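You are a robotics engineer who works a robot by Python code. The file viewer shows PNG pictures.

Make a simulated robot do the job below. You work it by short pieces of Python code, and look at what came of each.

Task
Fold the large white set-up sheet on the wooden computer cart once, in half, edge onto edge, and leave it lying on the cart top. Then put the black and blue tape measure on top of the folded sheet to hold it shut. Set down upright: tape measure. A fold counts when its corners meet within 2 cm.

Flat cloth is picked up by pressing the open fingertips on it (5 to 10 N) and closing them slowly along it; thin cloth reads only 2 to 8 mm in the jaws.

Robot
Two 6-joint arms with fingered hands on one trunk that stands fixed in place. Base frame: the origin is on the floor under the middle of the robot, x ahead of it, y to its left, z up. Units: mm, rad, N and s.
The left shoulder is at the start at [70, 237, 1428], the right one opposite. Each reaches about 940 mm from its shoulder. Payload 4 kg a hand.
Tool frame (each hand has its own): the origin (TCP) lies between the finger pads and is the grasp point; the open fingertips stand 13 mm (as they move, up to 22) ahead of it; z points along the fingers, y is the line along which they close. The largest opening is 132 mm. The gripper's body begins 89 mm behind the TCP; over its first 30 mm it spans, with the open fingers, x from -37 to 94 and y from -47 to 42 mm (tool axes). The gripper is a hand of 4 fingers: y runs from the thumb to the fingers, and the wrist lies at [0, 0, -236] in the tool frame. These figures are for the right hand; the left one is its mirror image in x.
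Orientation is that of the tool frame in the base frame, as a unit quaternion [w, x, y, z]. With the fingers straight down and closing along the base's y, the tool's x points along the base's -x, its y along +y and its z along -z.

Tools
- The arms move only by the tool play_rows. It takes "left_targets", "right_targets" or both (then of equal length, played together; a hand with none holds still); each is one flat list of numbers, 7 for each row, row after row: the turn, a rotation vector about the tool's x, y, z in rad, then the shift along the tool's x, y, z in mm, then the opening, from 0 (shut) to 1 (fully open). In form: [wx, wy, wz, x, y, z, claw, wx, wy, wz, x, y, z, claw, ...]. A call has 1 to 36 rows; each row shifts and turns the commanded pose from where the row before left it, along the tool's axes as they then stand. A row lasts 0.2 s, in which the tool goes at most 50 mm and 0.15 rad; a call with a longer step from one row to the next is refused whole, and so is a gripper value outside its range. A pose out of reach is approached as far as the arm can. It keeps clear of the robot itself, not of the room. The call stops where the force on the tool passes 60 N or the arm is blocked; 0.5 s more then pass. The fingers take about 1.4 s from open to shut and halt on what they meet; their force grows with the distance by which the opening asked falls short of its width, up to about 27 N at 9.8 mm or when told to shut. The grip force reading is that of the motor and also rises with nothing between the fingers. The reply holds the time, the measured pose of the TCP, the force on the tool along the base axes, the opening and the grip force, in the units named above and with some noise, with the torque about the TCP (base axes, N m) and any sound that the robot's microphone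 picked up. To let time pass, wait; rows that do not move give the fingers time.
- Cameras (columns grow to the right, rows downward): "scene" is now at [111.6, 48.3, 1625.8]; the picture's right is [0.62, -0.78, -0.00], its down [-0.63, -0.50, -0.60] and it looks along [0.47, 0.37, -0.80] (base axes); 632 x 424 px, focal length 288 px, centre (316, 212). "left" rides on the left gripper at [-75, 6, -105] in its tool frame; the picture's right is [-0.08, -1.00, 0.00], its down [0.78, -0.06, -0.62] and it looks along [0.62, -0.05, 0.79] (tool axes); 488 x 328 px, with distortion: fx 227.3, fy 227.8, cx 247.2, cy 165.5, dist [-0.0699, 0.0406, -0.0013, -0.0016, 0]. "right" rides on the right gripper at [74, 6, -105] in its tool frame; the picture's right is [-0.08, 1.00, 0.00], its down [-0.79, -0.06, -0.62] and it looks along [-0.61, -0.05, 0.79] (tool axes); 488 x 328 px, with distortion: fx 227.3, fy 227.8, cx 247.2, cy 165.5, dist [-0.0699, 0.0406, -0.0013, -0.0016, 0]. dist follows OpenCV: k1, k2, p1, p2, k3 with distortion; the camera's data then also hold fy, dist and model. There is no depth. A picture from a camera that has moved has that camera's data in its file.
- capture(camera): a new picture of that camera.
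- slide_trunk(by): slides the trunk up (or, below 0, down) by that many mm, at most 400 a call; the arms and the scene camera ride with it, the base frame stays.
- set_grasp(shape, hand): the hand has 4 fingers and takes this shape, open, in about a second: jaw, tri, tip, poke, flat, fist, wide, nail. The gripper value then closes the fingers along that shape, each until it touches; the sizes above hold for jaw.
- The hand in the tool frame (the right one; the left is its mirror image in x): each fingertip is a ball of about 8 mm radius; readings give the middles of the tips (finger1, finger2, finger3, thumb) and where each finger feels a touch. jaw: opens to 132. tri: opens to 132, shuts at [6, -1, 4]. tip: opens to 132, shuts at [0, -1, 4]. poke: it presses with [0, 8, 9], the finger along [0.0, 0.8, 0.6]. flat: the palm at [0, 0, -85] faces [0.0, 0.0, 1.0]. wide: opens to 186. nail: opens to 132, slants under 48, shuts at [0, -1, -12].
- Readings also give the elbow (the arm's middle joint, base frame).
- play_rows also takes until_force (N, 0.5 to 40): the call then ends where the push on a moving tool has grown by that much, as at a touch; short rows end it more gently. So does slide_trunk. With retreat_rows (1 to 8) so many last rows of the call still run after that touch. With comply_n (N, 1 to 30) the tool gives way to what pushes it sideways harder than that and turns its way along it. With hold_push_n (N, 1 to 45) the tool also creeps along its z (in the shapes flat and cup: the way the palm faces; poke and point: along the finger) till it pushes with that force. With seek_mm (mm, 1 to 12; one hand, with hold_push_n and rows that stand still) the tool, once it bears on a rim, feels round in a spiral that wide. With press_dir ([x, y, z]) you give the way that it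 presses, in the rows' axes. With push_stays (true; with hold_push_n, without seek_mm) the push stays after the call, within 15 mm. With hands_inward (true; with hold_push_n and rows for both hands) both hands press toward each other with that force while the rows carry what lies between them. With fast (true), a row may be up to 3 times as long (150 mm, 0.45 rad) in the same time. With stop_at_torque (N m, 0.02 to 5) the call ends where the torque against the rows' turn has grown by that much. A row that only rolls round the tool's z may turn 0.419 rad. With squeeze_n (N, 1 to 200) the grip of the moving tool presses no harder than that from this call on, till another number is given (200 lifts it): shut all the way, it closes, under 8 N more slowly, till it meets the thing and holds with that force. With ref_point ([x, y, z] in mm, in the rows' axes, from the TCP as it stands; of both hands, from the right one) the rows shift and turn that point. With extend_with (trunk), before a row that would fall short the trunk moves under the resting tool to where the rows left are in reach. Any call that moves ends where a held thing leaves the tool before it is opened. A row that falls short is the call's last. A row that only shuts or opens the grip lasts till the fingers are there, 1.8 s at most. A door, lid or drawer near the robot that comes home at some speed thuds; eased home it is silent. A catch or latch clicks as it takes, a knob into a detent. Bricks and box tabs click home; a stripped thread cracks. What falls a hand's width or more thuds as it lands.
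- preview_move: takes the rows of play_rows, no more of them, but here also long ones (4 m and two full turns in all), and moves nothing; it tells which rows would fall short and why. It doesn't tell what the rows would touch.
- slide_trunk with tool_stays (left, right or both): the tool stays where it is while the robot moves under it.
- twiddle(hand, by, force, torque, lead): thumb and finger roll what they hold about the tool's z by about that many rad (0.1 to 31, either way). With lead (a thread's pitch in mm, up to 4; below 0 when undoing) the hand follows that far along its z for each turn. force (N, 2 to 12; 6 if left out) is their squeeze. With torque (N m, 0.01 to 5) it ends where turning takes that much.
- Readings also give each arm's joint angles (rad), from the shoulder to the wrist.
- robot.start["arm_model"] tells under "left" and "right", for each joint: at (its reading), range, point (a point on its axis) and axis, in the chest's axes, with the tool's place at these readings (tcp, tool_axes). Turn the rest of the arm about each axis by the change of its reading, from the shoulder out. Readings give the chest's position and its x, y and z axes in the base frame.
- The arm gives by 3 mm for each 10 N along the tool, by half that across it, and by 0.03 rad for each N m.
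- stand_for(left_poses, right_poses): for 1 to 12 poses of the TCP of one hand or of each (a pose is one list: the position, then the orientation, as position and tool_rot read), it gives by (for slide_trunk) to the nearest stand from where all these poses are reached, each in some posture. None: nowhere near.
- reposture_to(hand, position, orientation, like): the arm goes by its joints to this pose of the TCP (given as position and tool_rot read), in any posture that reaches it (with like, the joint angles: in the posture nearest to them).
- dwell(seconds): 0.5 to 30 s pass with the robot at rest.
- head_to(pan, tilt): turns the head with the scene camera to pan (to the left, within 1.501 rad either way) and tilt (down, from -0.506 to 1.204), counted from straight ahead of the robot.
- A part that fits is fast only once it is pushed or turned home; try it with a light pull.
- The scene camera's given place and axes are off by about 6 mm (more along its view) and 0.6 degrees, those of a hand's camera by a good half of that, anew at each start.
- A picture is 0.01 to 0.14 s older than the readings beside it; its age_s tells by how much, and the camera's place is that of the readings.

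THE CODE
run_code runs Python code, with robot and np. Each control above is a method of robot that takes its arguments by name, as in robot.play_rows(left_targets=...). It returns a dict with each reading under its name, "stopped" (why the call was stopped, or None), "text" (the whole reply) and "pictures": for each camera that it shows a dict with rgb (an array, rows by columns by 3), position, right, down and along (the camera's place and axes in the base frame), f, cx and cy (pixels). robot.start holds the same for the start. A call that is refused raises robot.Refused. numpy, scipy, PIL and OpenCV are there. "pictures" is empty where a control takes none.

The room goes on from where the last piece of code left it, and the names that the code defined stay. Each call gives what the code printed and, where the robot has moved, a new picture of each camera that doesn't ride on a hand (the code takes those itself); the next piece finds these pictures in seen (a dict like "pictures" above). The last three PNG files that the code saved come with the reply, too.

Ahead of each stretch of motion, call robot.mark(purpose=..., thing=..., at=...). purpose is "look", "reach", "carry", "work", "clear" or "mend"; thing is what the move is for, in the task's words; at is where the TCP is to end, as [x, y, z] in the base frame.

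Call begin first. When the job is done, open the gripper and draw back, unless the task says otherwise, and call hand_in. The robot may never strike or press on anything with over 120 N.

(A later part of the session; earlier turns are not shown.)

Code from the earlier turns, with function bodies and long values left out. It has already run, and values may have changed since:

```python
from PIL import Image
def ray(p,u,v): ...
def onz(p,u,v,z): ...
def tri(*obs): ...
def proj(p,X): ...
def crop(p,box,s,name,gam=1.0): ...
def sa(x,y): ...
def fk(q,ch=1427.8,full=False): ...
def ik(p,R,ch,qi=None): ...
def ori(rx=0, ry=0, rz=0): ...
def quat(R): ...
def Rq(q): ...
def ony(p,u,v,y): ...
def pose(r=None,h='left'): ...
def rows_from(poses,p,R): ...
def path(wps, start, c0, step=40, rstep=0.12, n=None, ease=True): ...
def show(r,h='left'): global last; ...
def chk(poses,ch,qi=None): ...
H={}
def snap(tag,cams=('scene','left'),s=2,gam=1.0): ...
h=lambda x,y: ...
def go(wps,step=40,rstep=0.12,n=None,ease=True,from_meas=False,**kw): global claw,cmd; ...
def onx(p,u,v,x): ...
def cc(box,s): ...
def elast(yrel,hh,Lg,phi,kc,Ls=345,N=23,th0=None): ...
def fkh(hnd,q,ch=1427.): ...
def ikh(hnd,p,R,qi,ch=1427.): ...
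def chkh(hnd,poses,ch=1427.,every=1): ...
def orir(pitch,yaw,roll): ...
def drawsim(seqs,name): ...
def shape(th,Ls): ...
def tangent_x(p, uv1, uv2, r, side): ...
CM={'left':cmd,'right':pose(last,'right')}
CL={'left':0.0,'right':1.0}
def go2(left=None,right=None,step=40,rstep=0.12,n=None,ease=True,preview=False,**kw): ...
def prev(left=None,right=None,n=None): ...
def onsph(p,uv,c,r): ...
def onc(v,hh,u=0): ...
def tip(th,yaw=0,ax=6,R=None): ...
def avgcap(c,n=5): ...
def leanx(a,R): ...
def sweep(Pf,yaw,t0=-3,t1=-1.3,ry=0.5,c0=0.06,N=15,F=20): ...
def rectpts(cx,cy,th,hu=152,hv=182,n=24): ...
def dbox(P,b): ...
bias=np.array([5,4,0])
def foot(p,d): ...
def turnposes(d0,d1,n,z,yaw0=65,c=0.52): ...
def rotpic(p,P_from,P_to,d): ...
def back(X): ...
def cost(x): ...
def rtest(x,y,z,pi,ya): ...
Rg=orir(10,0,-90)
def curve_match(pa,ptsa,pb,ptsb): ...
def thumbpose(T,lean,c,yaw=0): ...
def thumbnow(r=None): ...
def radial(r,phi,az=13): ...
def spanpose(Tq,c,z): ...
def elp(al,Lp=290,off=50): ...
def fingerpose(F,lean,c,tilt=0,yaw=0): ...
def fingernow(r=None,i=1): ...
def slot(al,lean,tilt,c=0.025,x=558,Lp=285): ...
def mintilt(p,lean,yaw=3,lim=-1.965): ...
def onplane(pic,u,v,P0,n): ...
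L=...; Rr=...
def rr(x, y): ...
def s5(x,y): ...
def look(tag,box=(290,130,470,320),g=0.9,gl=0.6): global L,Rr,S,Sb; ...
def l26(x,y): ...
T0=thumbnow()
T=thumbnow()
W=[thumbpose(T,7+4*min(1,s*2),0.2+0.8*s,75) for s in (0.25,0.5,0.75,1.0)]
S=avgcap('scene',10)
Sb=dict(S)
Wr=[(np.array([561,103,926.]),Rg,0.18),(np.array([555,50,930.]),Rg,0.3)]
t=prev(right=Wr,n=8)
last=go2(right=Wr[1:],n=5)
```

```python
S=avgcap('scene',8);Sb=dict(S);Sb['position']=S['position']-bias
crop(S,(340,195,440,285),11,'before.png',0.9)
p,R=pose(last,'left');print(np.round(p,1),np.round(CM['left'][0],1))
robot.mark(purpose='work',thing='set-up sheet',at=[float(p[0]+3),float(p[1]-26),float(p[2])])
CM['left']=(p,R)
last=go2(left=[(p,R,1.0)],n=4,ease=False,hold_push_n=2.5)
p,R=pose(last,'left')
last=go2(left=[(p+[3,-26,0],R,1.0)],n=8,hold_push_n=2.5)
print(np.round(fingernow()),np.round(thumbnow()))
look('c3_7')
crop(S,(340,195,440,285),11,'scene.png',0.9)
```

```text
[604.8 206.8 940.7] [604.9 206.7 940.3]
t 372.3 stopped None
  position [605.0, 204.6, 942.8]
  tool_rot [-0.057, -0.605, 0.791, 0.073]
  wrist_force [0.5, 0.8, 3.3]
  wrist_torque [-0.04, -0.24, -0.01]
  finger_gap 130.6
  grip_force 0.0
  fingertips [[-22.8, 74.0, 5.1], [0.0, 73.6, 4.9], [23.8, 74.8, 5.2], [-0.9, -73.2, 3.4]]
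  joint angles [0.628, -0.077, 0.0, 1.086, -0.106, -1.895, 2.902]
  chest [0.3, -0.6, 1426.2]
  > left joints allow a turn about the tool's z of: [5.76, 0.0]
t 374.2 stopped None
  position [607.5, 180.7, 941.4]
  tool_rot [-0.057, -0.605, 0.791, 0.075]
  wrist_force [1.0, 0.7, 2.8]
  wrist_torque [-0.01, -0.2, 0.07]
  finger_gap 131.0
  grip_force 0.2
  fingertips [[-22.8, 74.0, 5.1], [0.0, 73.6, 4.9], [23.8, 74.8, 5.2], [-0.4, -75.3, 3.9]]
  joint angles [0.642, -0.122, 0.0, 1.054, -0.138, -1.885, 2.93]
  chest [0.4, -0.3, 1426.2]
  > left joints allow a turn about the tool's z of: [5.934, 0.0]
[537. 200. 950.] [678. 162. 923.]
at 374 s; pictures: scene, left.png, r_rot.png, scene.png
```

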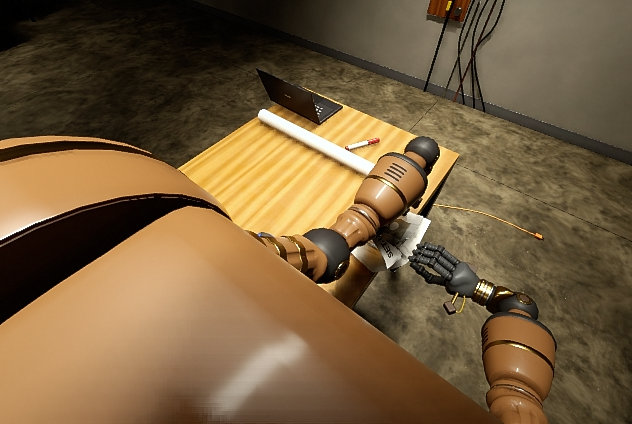

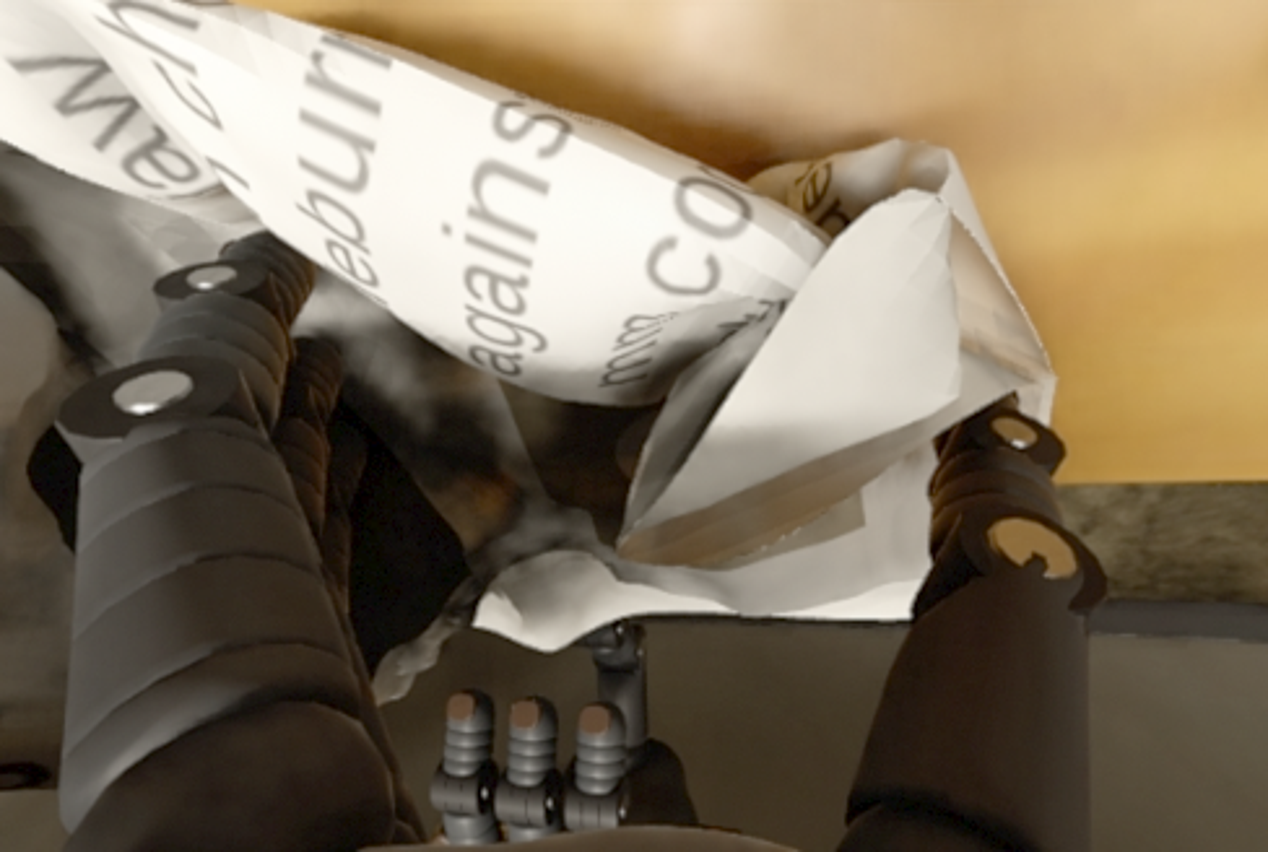

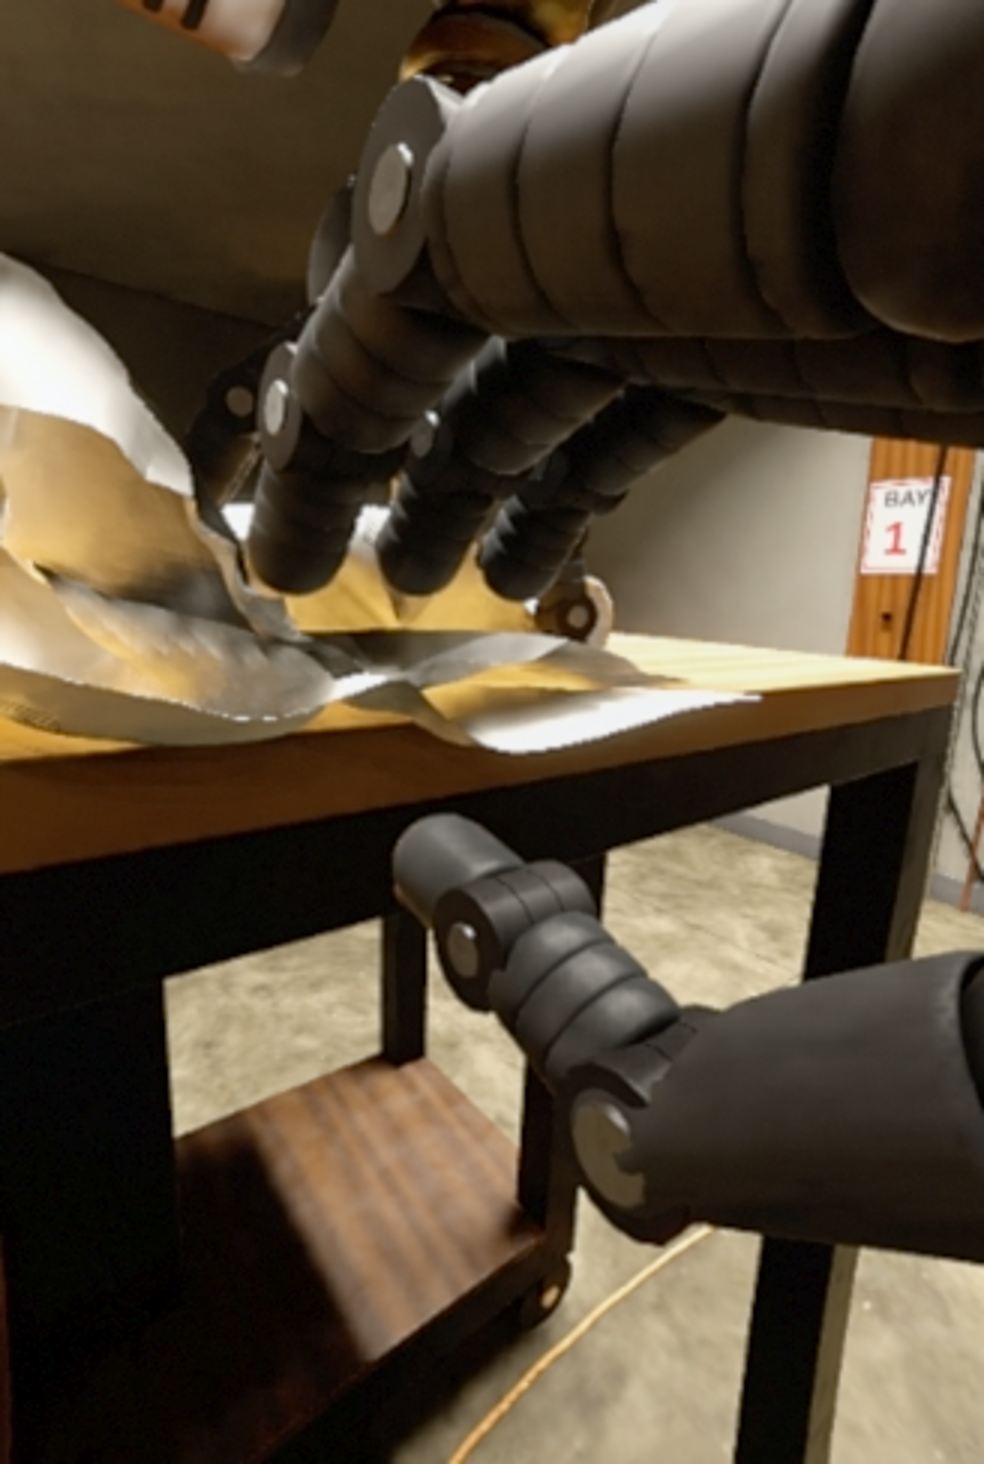

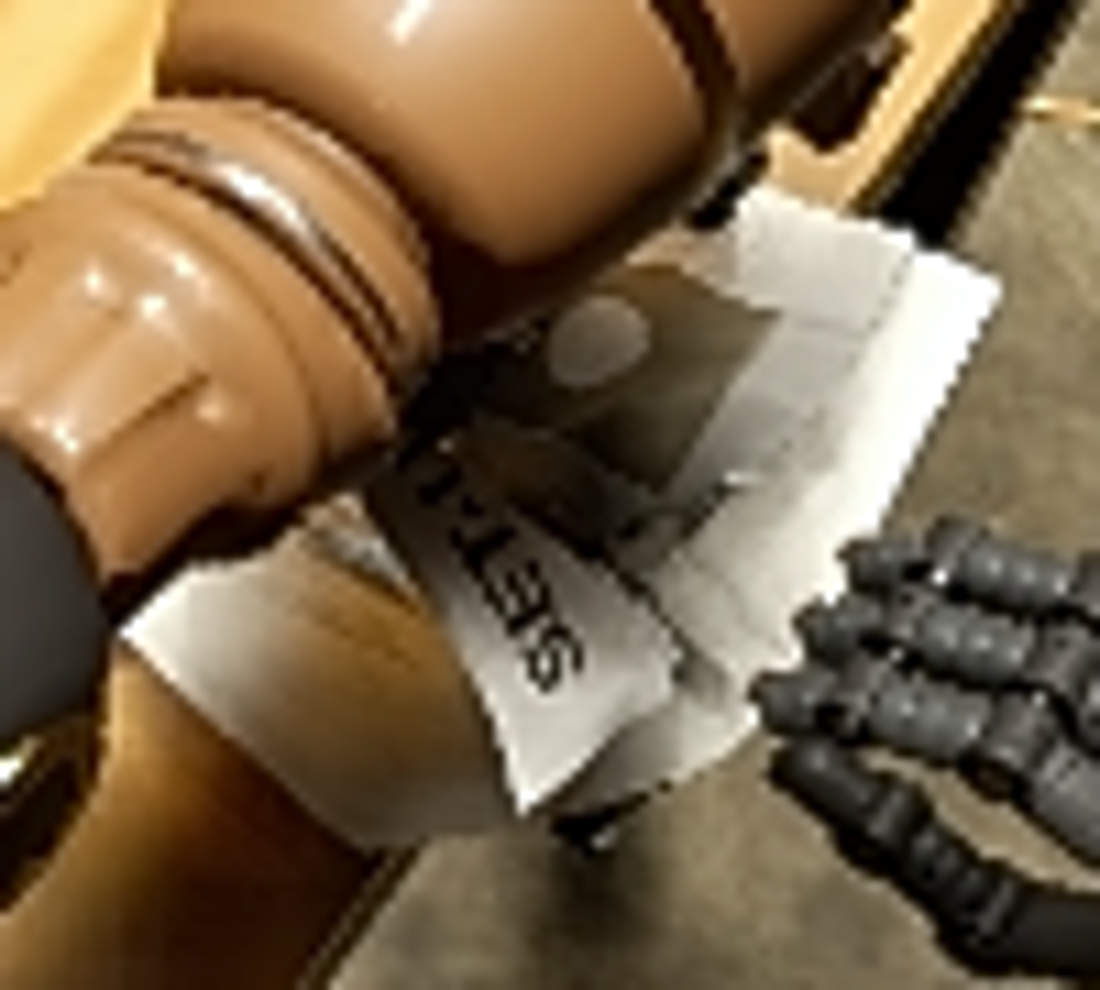

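```python
S=avgcap('scene',12);Sb=dict(S);Sb['position']=S['position']-bias
Rr=avgcap('right',8);L=avgcap('left',8)
H['c3_7s']=S;H['c3_7r']=Rr;H['c3_7l']=L
a=(255*(Rr['rgb']/255.)**0.8).astype(np.uint8)
Image.fromarray(a).rotate(90,expand=True).crop((0,70,270,270)).resize((270*6,200*6),Image.BICUBIC).save('r_rot.png')
crop(L,(120,160,400,290),6,'left.png',0.6)
crop(S,(345,205,440,280),14,'scene.png',0.7)
print(np.round(Rr['position']),np.round(L['position']))
```

```text
[479. -40. 954.] [ 641.  250. 1046.]
at 374 s; pictures: r_rot.png, left.png, scene.png
```

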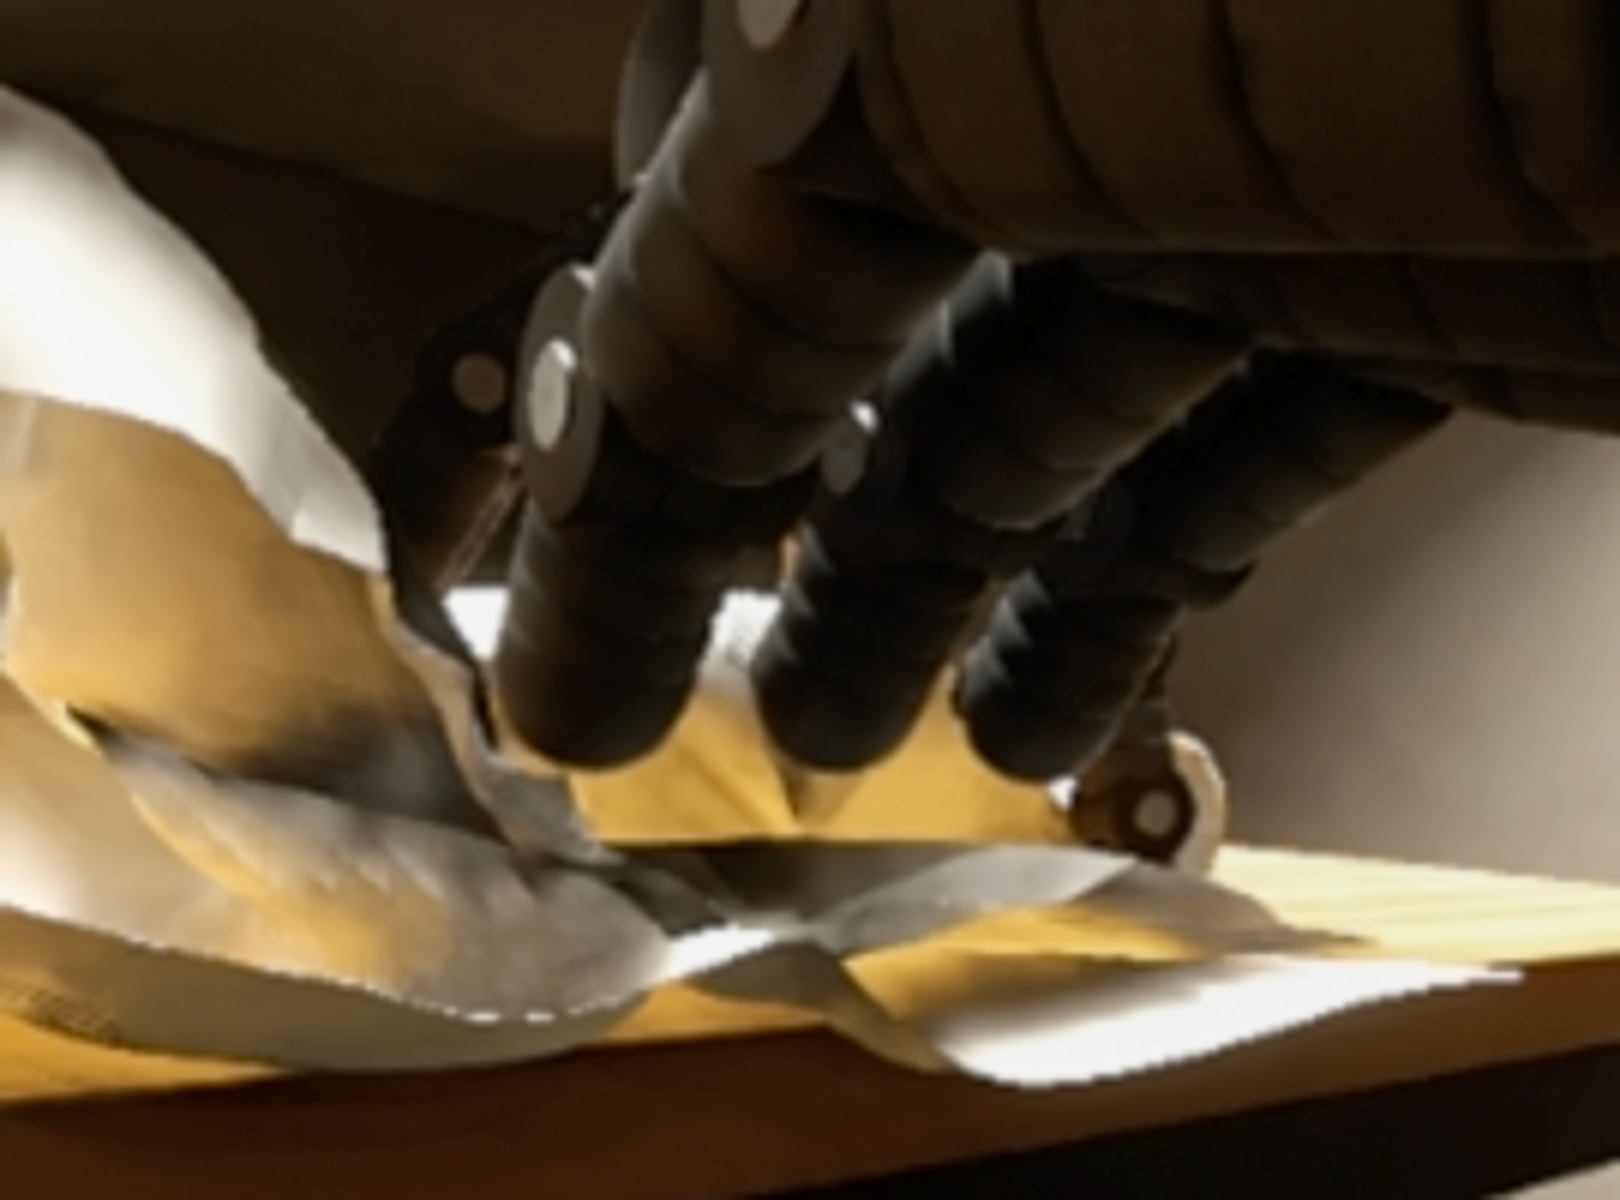

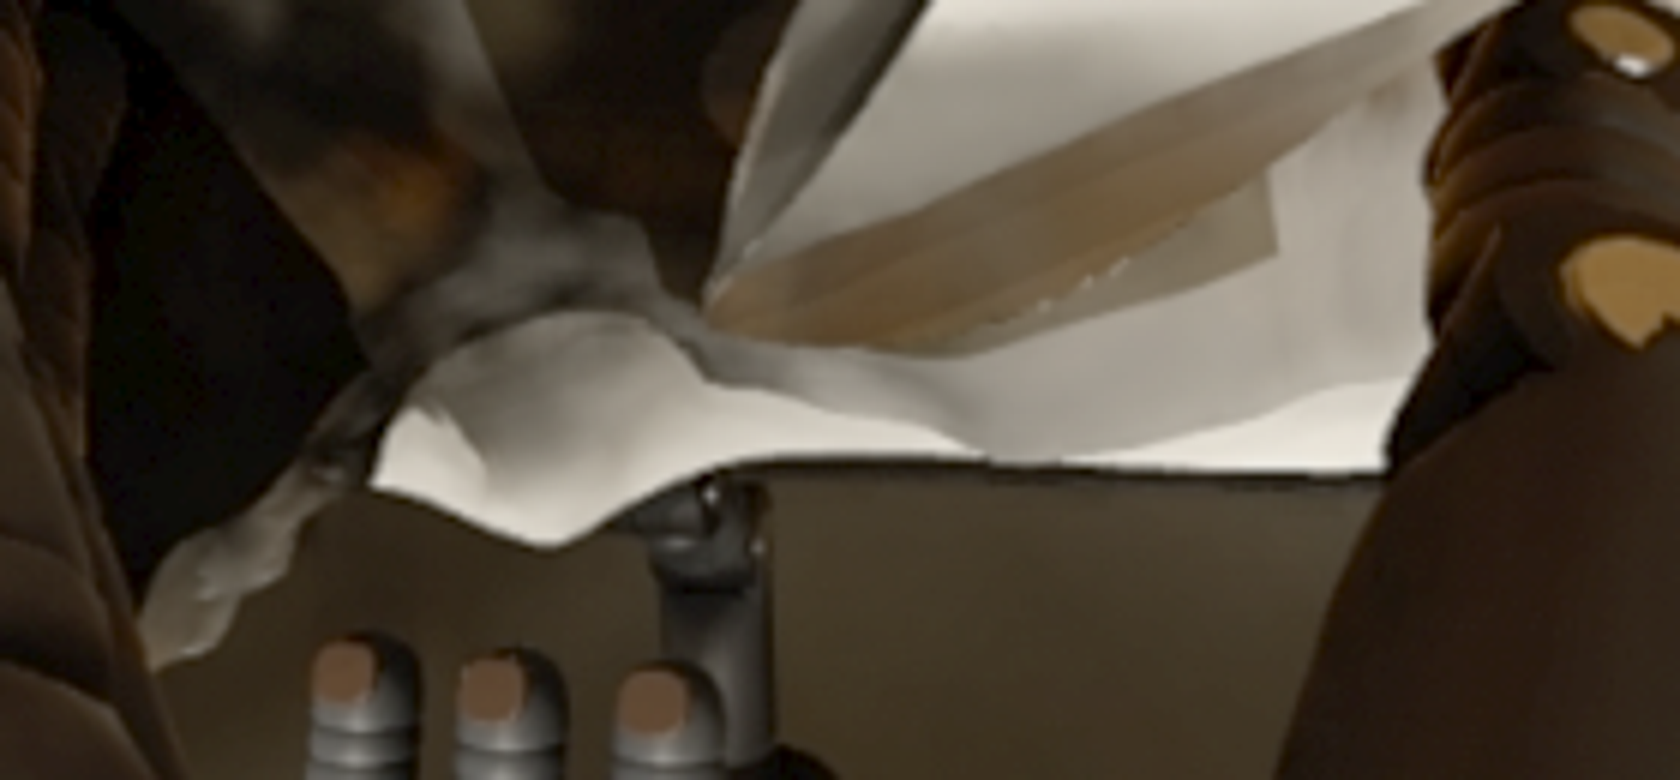

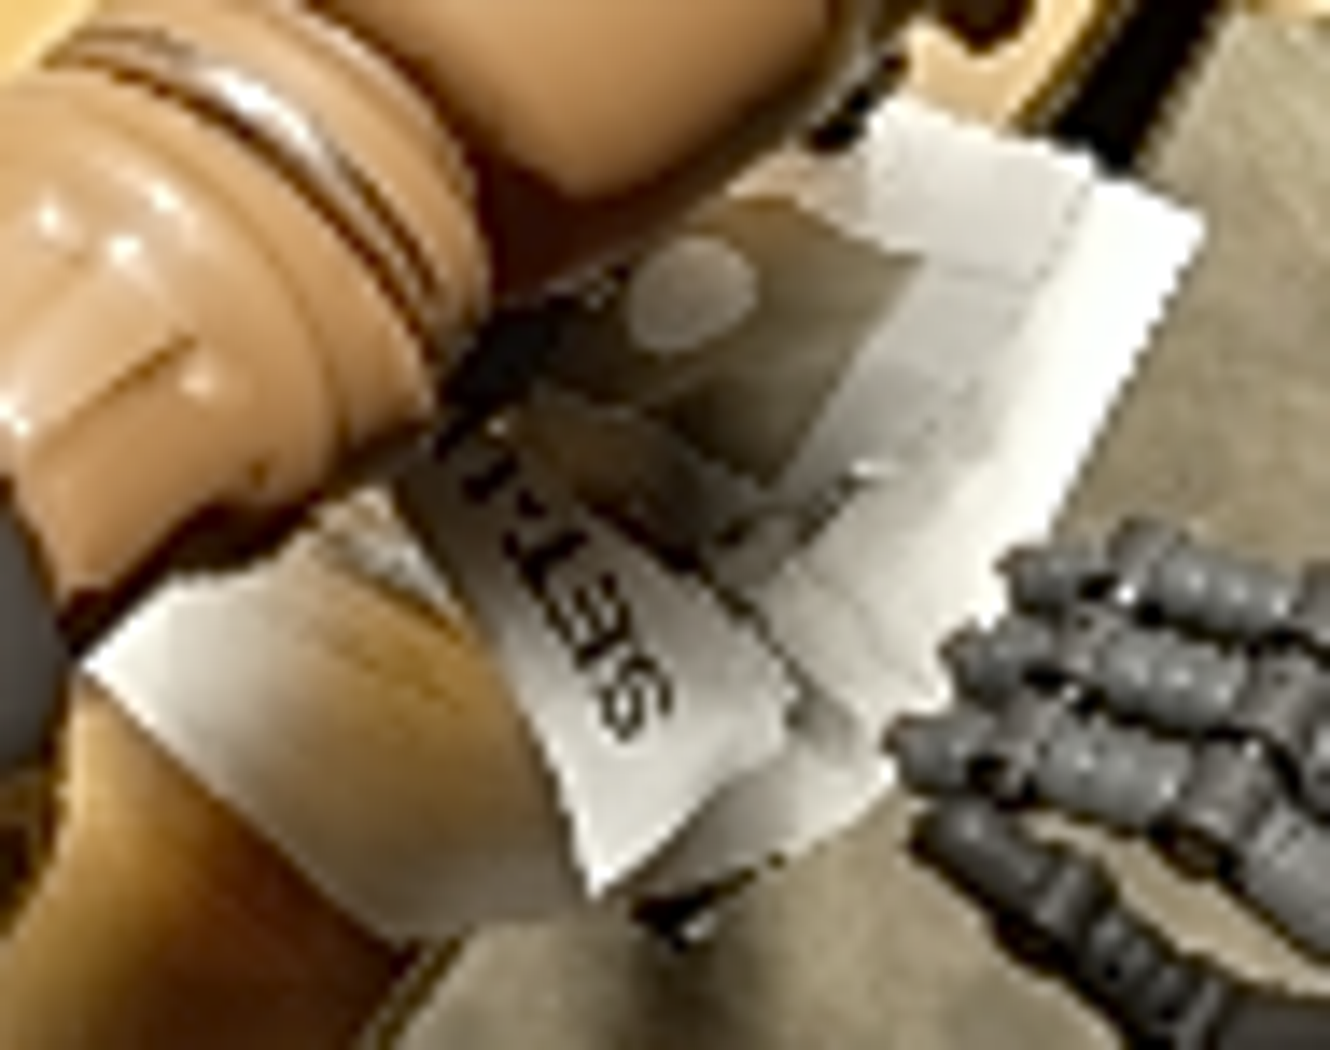

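```python
r6=lambda x,y:(488-(70+y/6)-0.5, x/6-0.5)
l6=lambda x,y:(120+x/6-0.5,160+y/6-0.5)
s14=lambda x,y:(345+x/14-0.5,205+y/14-0.5)
Atop_r=[(0,392),(120,415),(220,460),(290,535),(385,575),(400,640),(450,720),(490,810),(530,850),(600,858),(700,848),(850,842),(1030,847),(1140,858),(1230,885),(1290,930),(1370,942)]
Atop_l=[(150,670),(215,650),(240,600),(290,560),(330,490),(375,450),(400,400),(480,335),(560,310),(640,315),(700,375),(800,400),(900,425),(990,457),(1060,457),(1200,425),(1320,388),(1400,377)]
print('top edge R-L');curve_match(Rr,[r6(*p) for p in Atop_r[3:]],L,[l6(*p) for p in Atop_l])
Atop_s=[(597,893),(690,815),(780,750),(795,700),(740,610),(760,570),(830,505),(900,470),(985,400),(1040,280),(1092,160)]
print('top edge R-S');curve_match(Rr,[r6(*p) for p in Atop_r],Sb,[s14(*p) for p in Atop_s])
B_r=[(0,910),(200,955),(400,1005),(520,1018),(620,1000),(700,965),(790,940),(840,960),(930,1040),(1020,1083),(1150,1063),(1350,1000),(1525,975)]
B_s=[(370,935),(560,915),(680,890),(830,830),(900,760),(1000,600),(1060,510),(1205,225)]
print('bottom edge R-S');curve_match(Rr,[r6(*p) for p in B_r],Sb,[s14(*p) for p in B_s])
B_l=[(372,488),(450,515),(550,548),(640,500),(740,463),(900,455),(1100,462),(1385,472)]
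print('bottom edge R-L');curve_match(Rr,[r6(*p) for p in B_r[3:]],L,[l6(*p) for p in B_l])
print('Afar',tri((Rr,*r6(1370,942)),(Sb,*s14(1092,158))),'Bfar',tri((Rr,*r6(1525,975)),(Sb,*s14(1207,222))))
print('tan near corner',tri((L,*l6(700,310)),(Sb,*s14(775,495))))
```

```text
top edge R-L
[505.  87. 970.] 1.8 0
[513.  92. 969.] 0.1 5
[512.  85. 963.] 0.1 13
[518.  91. 957.] 0.0 33
[521.  90. 949.] 0.1 48
[528.  98. 944.] 0.0 59
[540. 109. 943.] 0.0 79
[563. 131. 942.] 0.1 106
[587. 130. 943.] 0.1 142
[611. 118. 943.] 0.0 176
[626. 110. 942.] 0.0 200
[649. 112. 938.] 0.1 226
[661. 109. 930.] 0.0 237
[674. 104. 926.] 2.5 254
top edge R-S
[486.  97. 981.] 0.1 16
[494.  95. 980.] 0.2 21
[500.  94. 978.] 0.1 24
[505.  94. 972.] 0.2 25
[513.  92. 969.] 0.0 29
[515.  93. 964.] 0.2 28
[519.  94. 957.] 0.1 28
[523.  95. 949.] 0.1 27
[527.  95. 945.] 0.0 28
[534.  96. 944.] 0.0 37
[556. 116. 943.] 0.1 66
[576. 114. 944.] 0.2 85
[600. 105. 944.] 0.3 106
[618. 102. 943.] 0.1 115
[638. 102. 939.] 0.3 124
[654. 104. 931.] 0.3 128
[682. 107. 927.] 0.1 139
bottom edge R-S
[483. 104. 939.] 0.2 21
[497.  94. 936.] 0.4 31
[512.  88. 931.] 0.3 37
[522.  83. 930.] 0.2 41
[530.  79. 932.] 0.2 47
[537.  78. 935.] 0.2 53
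[545.  76. 937.] 0.1 59
[552.  76. 935.] 0.5 62
[563.  76. 925.] 0.5 63
[576.  77. 919.] 0.4 66
[598.  78. 919.] 0.1 73
[637.  78. 924.] 0.7 92
[696.  84. 924.] 0.4 102
bottom edge R-L
[520.  79. 931.] 0.5 0
[529.  78. 932.] 0.1 8
[538.  79. 935.] 0.2 16
[547.  78. 937.] 0.0 23
[550.  74. 935.] 0.1 27
[558.  70. 927.] 0.1 39
[572.  72. 921.] 0.1 53
[598.  78. 919.] 0.1 70
[647.  84. 923.] 0.2 94
[676.  77. 923.] 4.6 104
Afar (array([702.29, 115.55, 927.61]), [np.float64(5.840626839082547), np.float64(5.840626839082518)]) Bfar (array([707.76,  87.73, 923.86]), [np.float64(3.365119282933695), np.float64(3.3651192829337724)])
tan near corner (array([586.74, 123.83, 931.8 ]), [np.float64(0.1866902117593903), np.float64(0.18669021175920594)])
at 374 s; pictures: none, as the robot has not moved
```

```python
sil=[(0,85),(90,140),(170,230),(250,330),(330,440),(380,510)]
for p_ in sil:
    o,d=ray(Rr,*r6(*p_));print(p_,[np.round(o+d*(yy-o[1])/d[1]).tolist() for yy in (100,115,130)])
for nm,p_ in dict(Bnear=(370,935),Bn2=(80,665)).items(): print(nm,[np.round(onz(Sb,*s14(*p_),z)).tolist() for z in (916,930,945)])
for nm,p_ in dict(Anear=(597,893),An2=(390,490)).items(): print(nm,[np.round(onz(Sb,*s14(*p_),z)).tolist() for z in (980,1000,1020)])
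Rp=orir(15,0,-55)
print(prev(right=[(np.array([510,50,975.]),Rp,0.3),(np.array([510,114,980.]),Rp,0.3),(np.array([510,60,960.]),Rp,0.3)],n=12))
Wl=[fingerpose([520,200,1020],-10,0.9,0,75),fingerpose([452,200,1020],-20,0.8,0,75),fingerpose([456,200,924],-15,0.7,0,75),fingerpose([456,200,924],0,0.7,0,75)]
print([np.round(w[0]) for w in Wl]);print(prev(left=Wl,n=20))
```

```text
(0, 85) [[488.0, 100.0, 1004.0], [489.0, 115.0, 1009.0], [489.0, 130.0, 1015.0]]
(90, 140) [[493.0, 100.0, 1002.0], [495.0, 115.0, 1007.0], [496.0, 130.0, 1012.0]]
(170, 230) [[498.0, 100.0, 997.0], [500.0, 115.0, 1001.0], [503.0, 130.0, 1006.0]]
(250, 330) [[504.0, 100.0, 990.0], [507.0, 115.0, 994.0], [510.0, 130.0, 998.0]]
(330, 440) [[510.0, 100.0, 982.0], [514.0, 115.0, 985.0], [517.0, 130.0, 988.0]]
(380, 510) [[515.0, 100.0, 976.0], [518.0, 115.0, 979.0], [522.0, 130.0, 981.0]]
Bnear [[462.0, 139.0, 916.0], [455.0, 137.0, 930.0], [448.0, 135.0, 945.0]]
Bn2 [[476.0, 215.0, 916.0], [469.0, 212.0, 930.0], [461.0, 208.0, 945.0]]
Anear [[462.0, 103.0, 980.0], [451.0, 101.0, 1000.0], [440.0, 100.0, 1020.0]]
An2 [[510.0, 175.0, 980.0], [497.0, 171.0, 1000.0], [485.0, 167.0, 1020.0]]
12 rows: right hand would fall short: row 9, 10 (row 9: the arm would meet the robot's body; short by 35.0 mm and 0.0 rad; the last pose is in reach with the trunk moved by -500.0 mm; with extend_with the robot looks for a place from which the rows are in reach)
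[array([ 583.,  183., 1037.]), array([ 506.,  186., 1045.]), array([505., 187., 943.]), array([508., 186., 929.])]
20 rows: every row is in reach
at 374 s; pictures: scene
```

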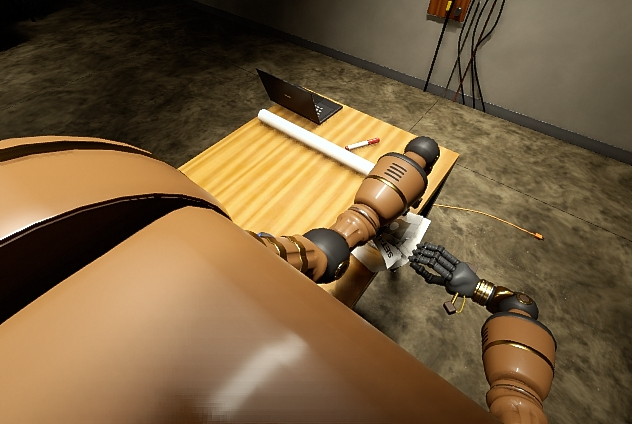

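```python
def reach_r(P,R):
    t=prev(right=[(np.array([P[0]+20,40,P[2]],float),R,0.3),(np.array(P,float),R,0.3)],n=10)
    return 'OK' if 'every row' in t else t[t.find('(row'):t.find('; the last')][:110]
for pitch in (0,15):
  for yaw in (0,12,25):
    for x in (510,540):
        print(pitch,yaw,x,reach_r((x,114,980),orir(pitch,yaw,-55)))
```

```text
0 0 510 (row 10: the arm would meet the robot's body; short by 39.0 mm and 0.0 rad
0 0 540 (row 10: the arm would meet the robot's body; short by 20.0 mm and 0.0 rad
0 12 510 (row 10: the arm would meet the robot's body; short by 4.0 mm and 0.0 rad
0 12 540 OK
0 25 510 (row 7: the arm is stretched; short by 3.0 mm and 0.07 rad
0 25 540 (row 6: the arm is stretched; short by 3.0 mm and 0.087 rad
15 0 510 (row 9: the arm would meet the robot's body; short by 19.0 mm and 0.0 rad
15 0 540 (row 9: the arm would meet the robot's body; short by 9.0 mm and 0.0 rad
15 12 510 (row 10: the arm would meet the robot's body; short by 39.0 mm and 0.0 rad
15 12 540 (row 10: the arm would meet the robot's body; short by 12.0 mm and 0.0 rad
15 25 510 OK
15 25 540 OK
at 374 s; pictures: scene
```

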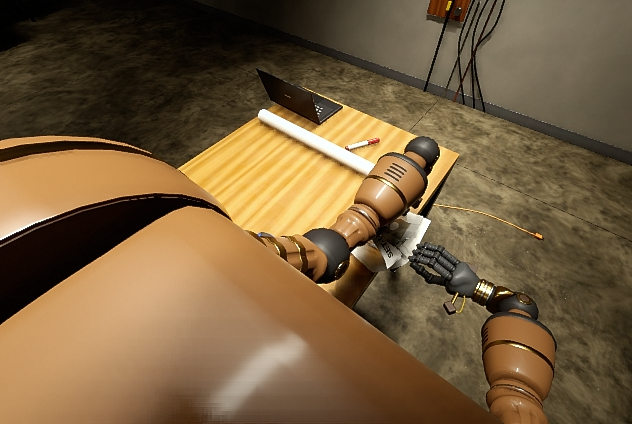

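```python
for pitch,yaw in ((0,15),(0,18),(5,15),(5,19),(8,20),(-5,12)):
    R=orir(pitch,yaw,-48);P=np.array([512,111,979.])
    W=[(P-60*R[:,2],R,0.3),(P,R,0.3),(np.array([522,60,968.]),R,0.3)]
    t=prev(right=W,n=16)
    q,e=ikh('right',P,R,np.array(last['right_joint angles']))
    print(pitch,yaw,np.round(q,2),round(e,1),'OK' if 'every row' in t else t[t.find('(row'):t.find('; the last')][:110])
```

```text
0 15 [ 0.53 -0.18  0.    0.63  1.36 -1.66 -1.24] 0.0 OK
0 18 [ 0.61 -0.18  0.    0.49  1.34 -1.69 -1.3 ] 0.0 OK
5 15 [ 0.48 -0.19  0.    0.78  1.27 -1.66 -1.15] 0.0 OK
5 19 [ 0.56 -0.19  0.    0.64  1.26 -1.7  -1.21] 0.0 OK
8 20 [ 0.55 -0.2   0.    0.69  1.2  -1.7  -1.17] 0.0 OK
-5 12 [ 0.53 -0.18  0.    0.57  1.46 -1.65 -1.3 ] 0.0 OK
at 374 s; pictures: scene
```

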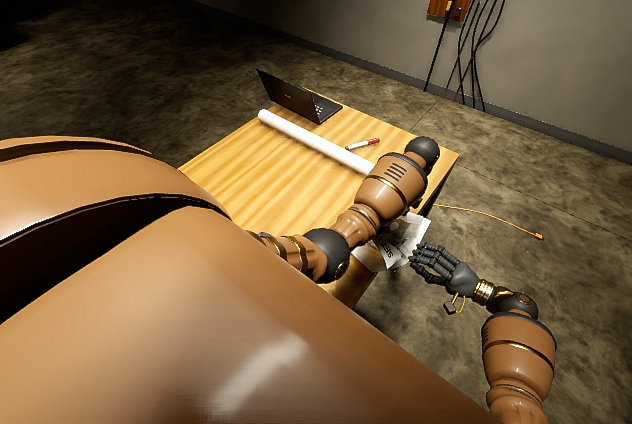

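```python
Rp=orir(2,15,-48);Pp=np.array([509,109,977.])
robot.mark(purpose='reach',thing='set-up sheet',at=[float(x) for x in Pp])
last=robot.set_grasp(shape='tip',hand='right');CL['right']=1.0
W=[(np.array([542,42,955.]),orir(6,8,-68),0.7),(Pp-52*Rp[:,2],Rp,0.3)]
print(prev(right=W,n=10))
last=go2(right=W,n=10)
look('c3_8')
crop(Rr,(0,0,488,328),2.6,'r_rot.png',0.7)
p,R=pose(last,'right')
for d in (0,25,52):
    print(d,np.round(proj(Rr,[p+R@np.array(t)+d*R[:,2] for t in (last['right_fingertips'][1],last['right_fingertips'][3],[0,0,4])])*2.6).tolist())
```

```text
10 rows: every row is in reach
t 377.6 stopped None
  position [521.0, 71.3, 982.3]
  tool_rot [-0.331, 0.169, 0.697, 0.613]
  wrist_force [0.0, -0.5, -0.8]
  wrist_torque [-0.02, 0.02, 0.02]
  finger_gap 43.4
  grip_force 1.0
  fingertips [[23.5, 102.4, -12.3], [-0.7, 27.8, 5.1], [-22.3, 100.0, -8.5], [0.6, -33.7, 4.7]]
  joint angles [0.511, -0.126, 0.0, 0.716, 1.374, -1.709, -1.185]
  chest [0.2, -0.4, 1426.2]
  > right joints allow a turn about the tool's z of: [4.189, -1.745]
0 [[769.0, 383.0], [495.0, 397.0], [645.0, 391.0]]
25 [[753.0, 329.0], [514.0, 341.0], [644.0, 336.0]]
52 [[739.0, 284.0], [530.0, 296.0], [644.0, 290.0]]
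at 378 s; pictures: scene, scene.png, left.png, r_rot.png
```

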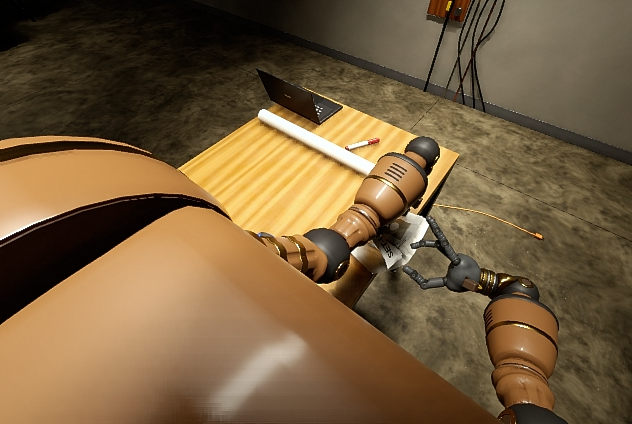

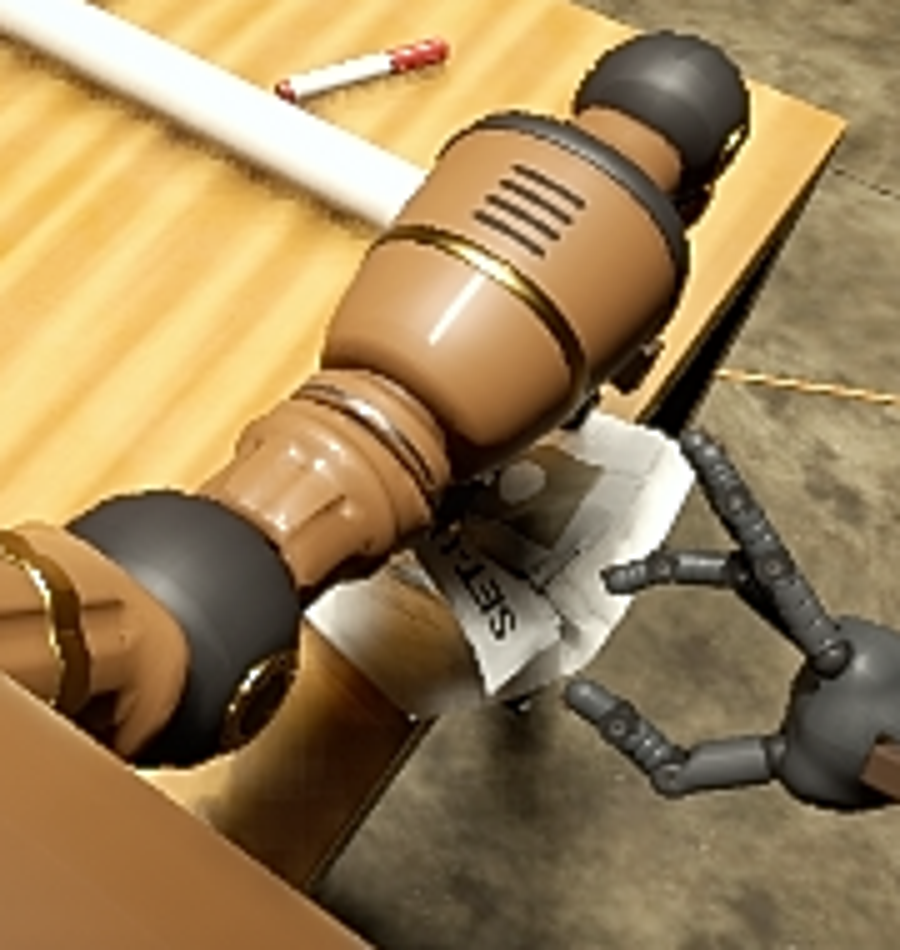

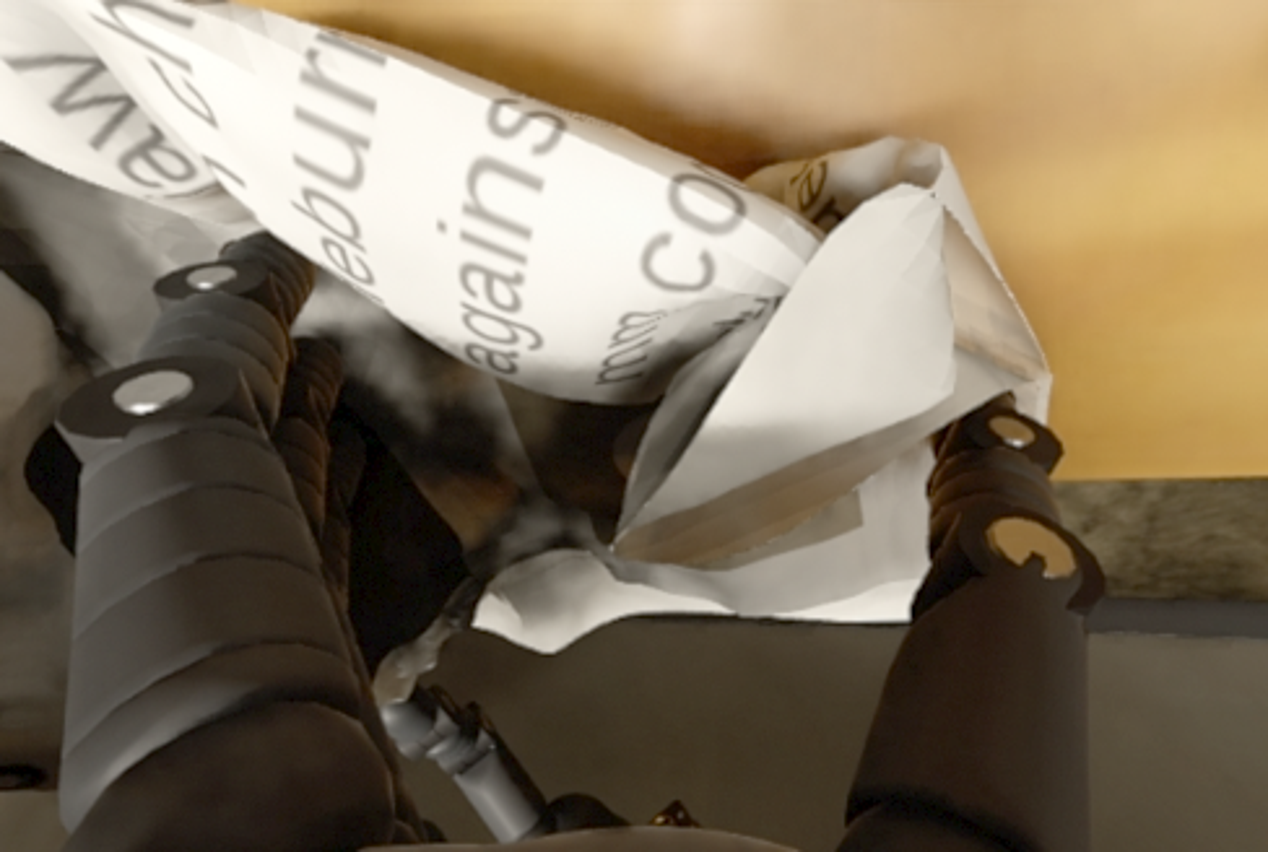

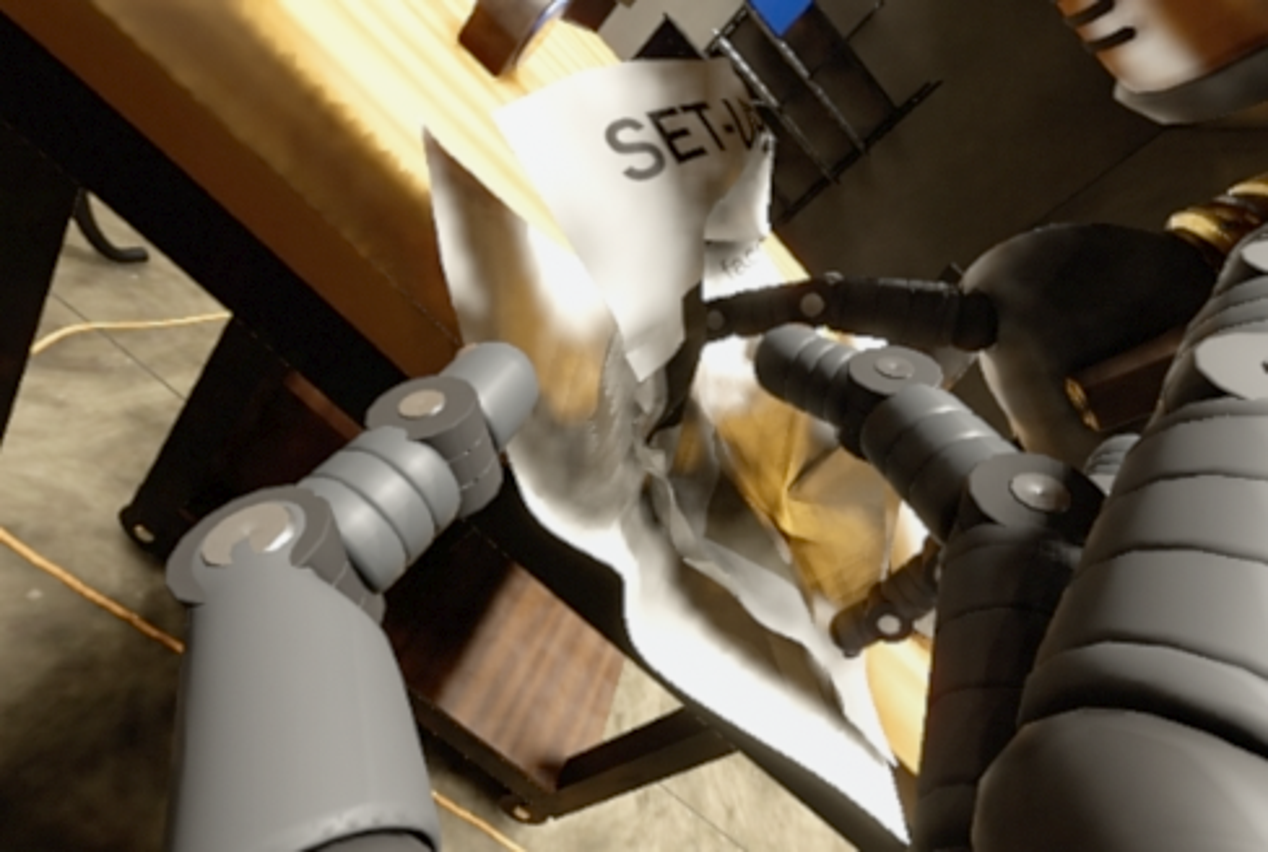

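```python
CM['right']=pose(last,'right')
R0=H['c3_7r'];S0=dict(H['c3_7s']);S0['position']=S0['position']-bias
print('Anear',tri((Rr,*l26(495,110)),(S0,*s14(597,893))))
print('Bnear',tri((Rr,*l26(425,127)),(S0,*s14(370,935))))
print('kink',tri((Rr,*l26(640,380)),(R0,*r6(385,575))))
print('S letter',tri((Rr,*l26(637,150)),(S0,*s14(640,710))))
print('E',tri((Rr,*l26(688,135)),(S0,*s14(590,635))))
curve_match(Rr,[l26(*p_) for p_ in [(540,200),(580,265),(610,315),(625,355)]],R0,[r6(*p_) for p_ in Atop_r[:6]])
p,R=pose(last,'right')
for X in ([505,92,971],[513,92,969],[494,95,980],[507,112,992],[514,112,984]): print(X,np.round(R.T@(np.array(X)-p)))
```

```text
Anear (array([452.79, 101.54, 993.63]), [np.float64(1.184263416540014), np.float64(1.1842634165400163)])
Bnear (array([432.97, 130.  , 967.46]), [np.float64(3.4662030594538966), np.float64(3.466203059453874)])
kink (array([518.89, 103.75, 970.41]), [np.float64(2.922745349741965), np.float64(2.92274534974176)])
S letter (array([ 480.26,  112.18, 1008.66]), [np.float64(0.24688792611369267), np.float64(0.246887926113641)])
E (array([ 484.31,  125.55, 1017.28]), [np.float64(1.3288462513717174), np.float64(1.3288462513717298)])
[479.  99. 984.] 7.1 0
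[489. 101. 981.] 0.1 6
[504. 103. 977.] 0.1 35
[514. 104. 971.] 0.1 56
[505, 92, 971] [  0. -15.  24.]
[513, 92, 969] [ -7. -11.  22.]
[494, 95, 980] [ 14. -15.  30.]
[507, 112, 992] [10.  6. 43.]
[514, 112, 984] [-1.  5. 41.]
at 378 s; pictures: none, as the robot has not moved
```

```python
p,R=pose(last,'right');Pp=p+R@np.array([0,-2,49.]);print(np.round(Pp))
t=prev(right=[(Pp,R,0.25)],n=6);print(t)
if 'every row' in t:
    robot.mark(purpose='reach',thing='set-up sheet',at=[float(x) for x in Pp])
    last=go2(right=[(Pp,R,0.25)],n=7)
    last=go2(right=[(Pp,R,0.0)],n=2,ease=False,squeeze_n=12)
    look('c3_9')
    crop(Rr,(0,0,488,328),2.6,'r_rot.png',0.7)
```

```text
[507. 118. 979.]
6 rows: every row is in reach
t 379.5 stopped None
  position [506.4, 119.7, 978.3]
  tool_rot [-0.331, 0.169, 0.698, 0.613]
  wrist_force [0.1, -0.7, 0.3]
  wrist_torque [0.02, -0.01, 0.0]
  finger_gap 33.6
  grip_force 0.0
  fingertips [[22.9, 98.3, -7.4], [0.2, 24.8, 5.0], [-23.5, 103.4, -11.9], [-0.1, -26.7, 3.9]]
  joint angles [0.485, -0.201, 0.0, 0.723, 1.321, -1.653, -1.192]
  chest [0.2, -0.3, 1426.2]
  > right joints allow a turn about the tool's z of: [4.189, -1.745]
t 381.2 stopped None
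  position [506.3, 119.3, 978.1]
  tool_rot [-0.33, 0.169, 0.697, 0.613]
  wrist_force [0.0, 1.0, 0.1]
  wrist_torque [0.01, -0.01, -0.03]
  finger_gap 1.5
  grip_force 0.1
  fingertips [[23.3, 101.6, -10.0], [0.3, 8.5, 5.8], [-22.3, 100.6, -10.5], [-0.1, -9.8, 3.6]]
  joint angles [0.487, -0.199, 0.0, 0.721, 1.321, -1.653, -1.192]
  chest [0.0, -0.5, 1426.2]
  > right joints allow a turn about the tool's z of: [4.189, -1.745]
at 382 s; pictures: scene, scene.png, left.png, r_rot.png
```

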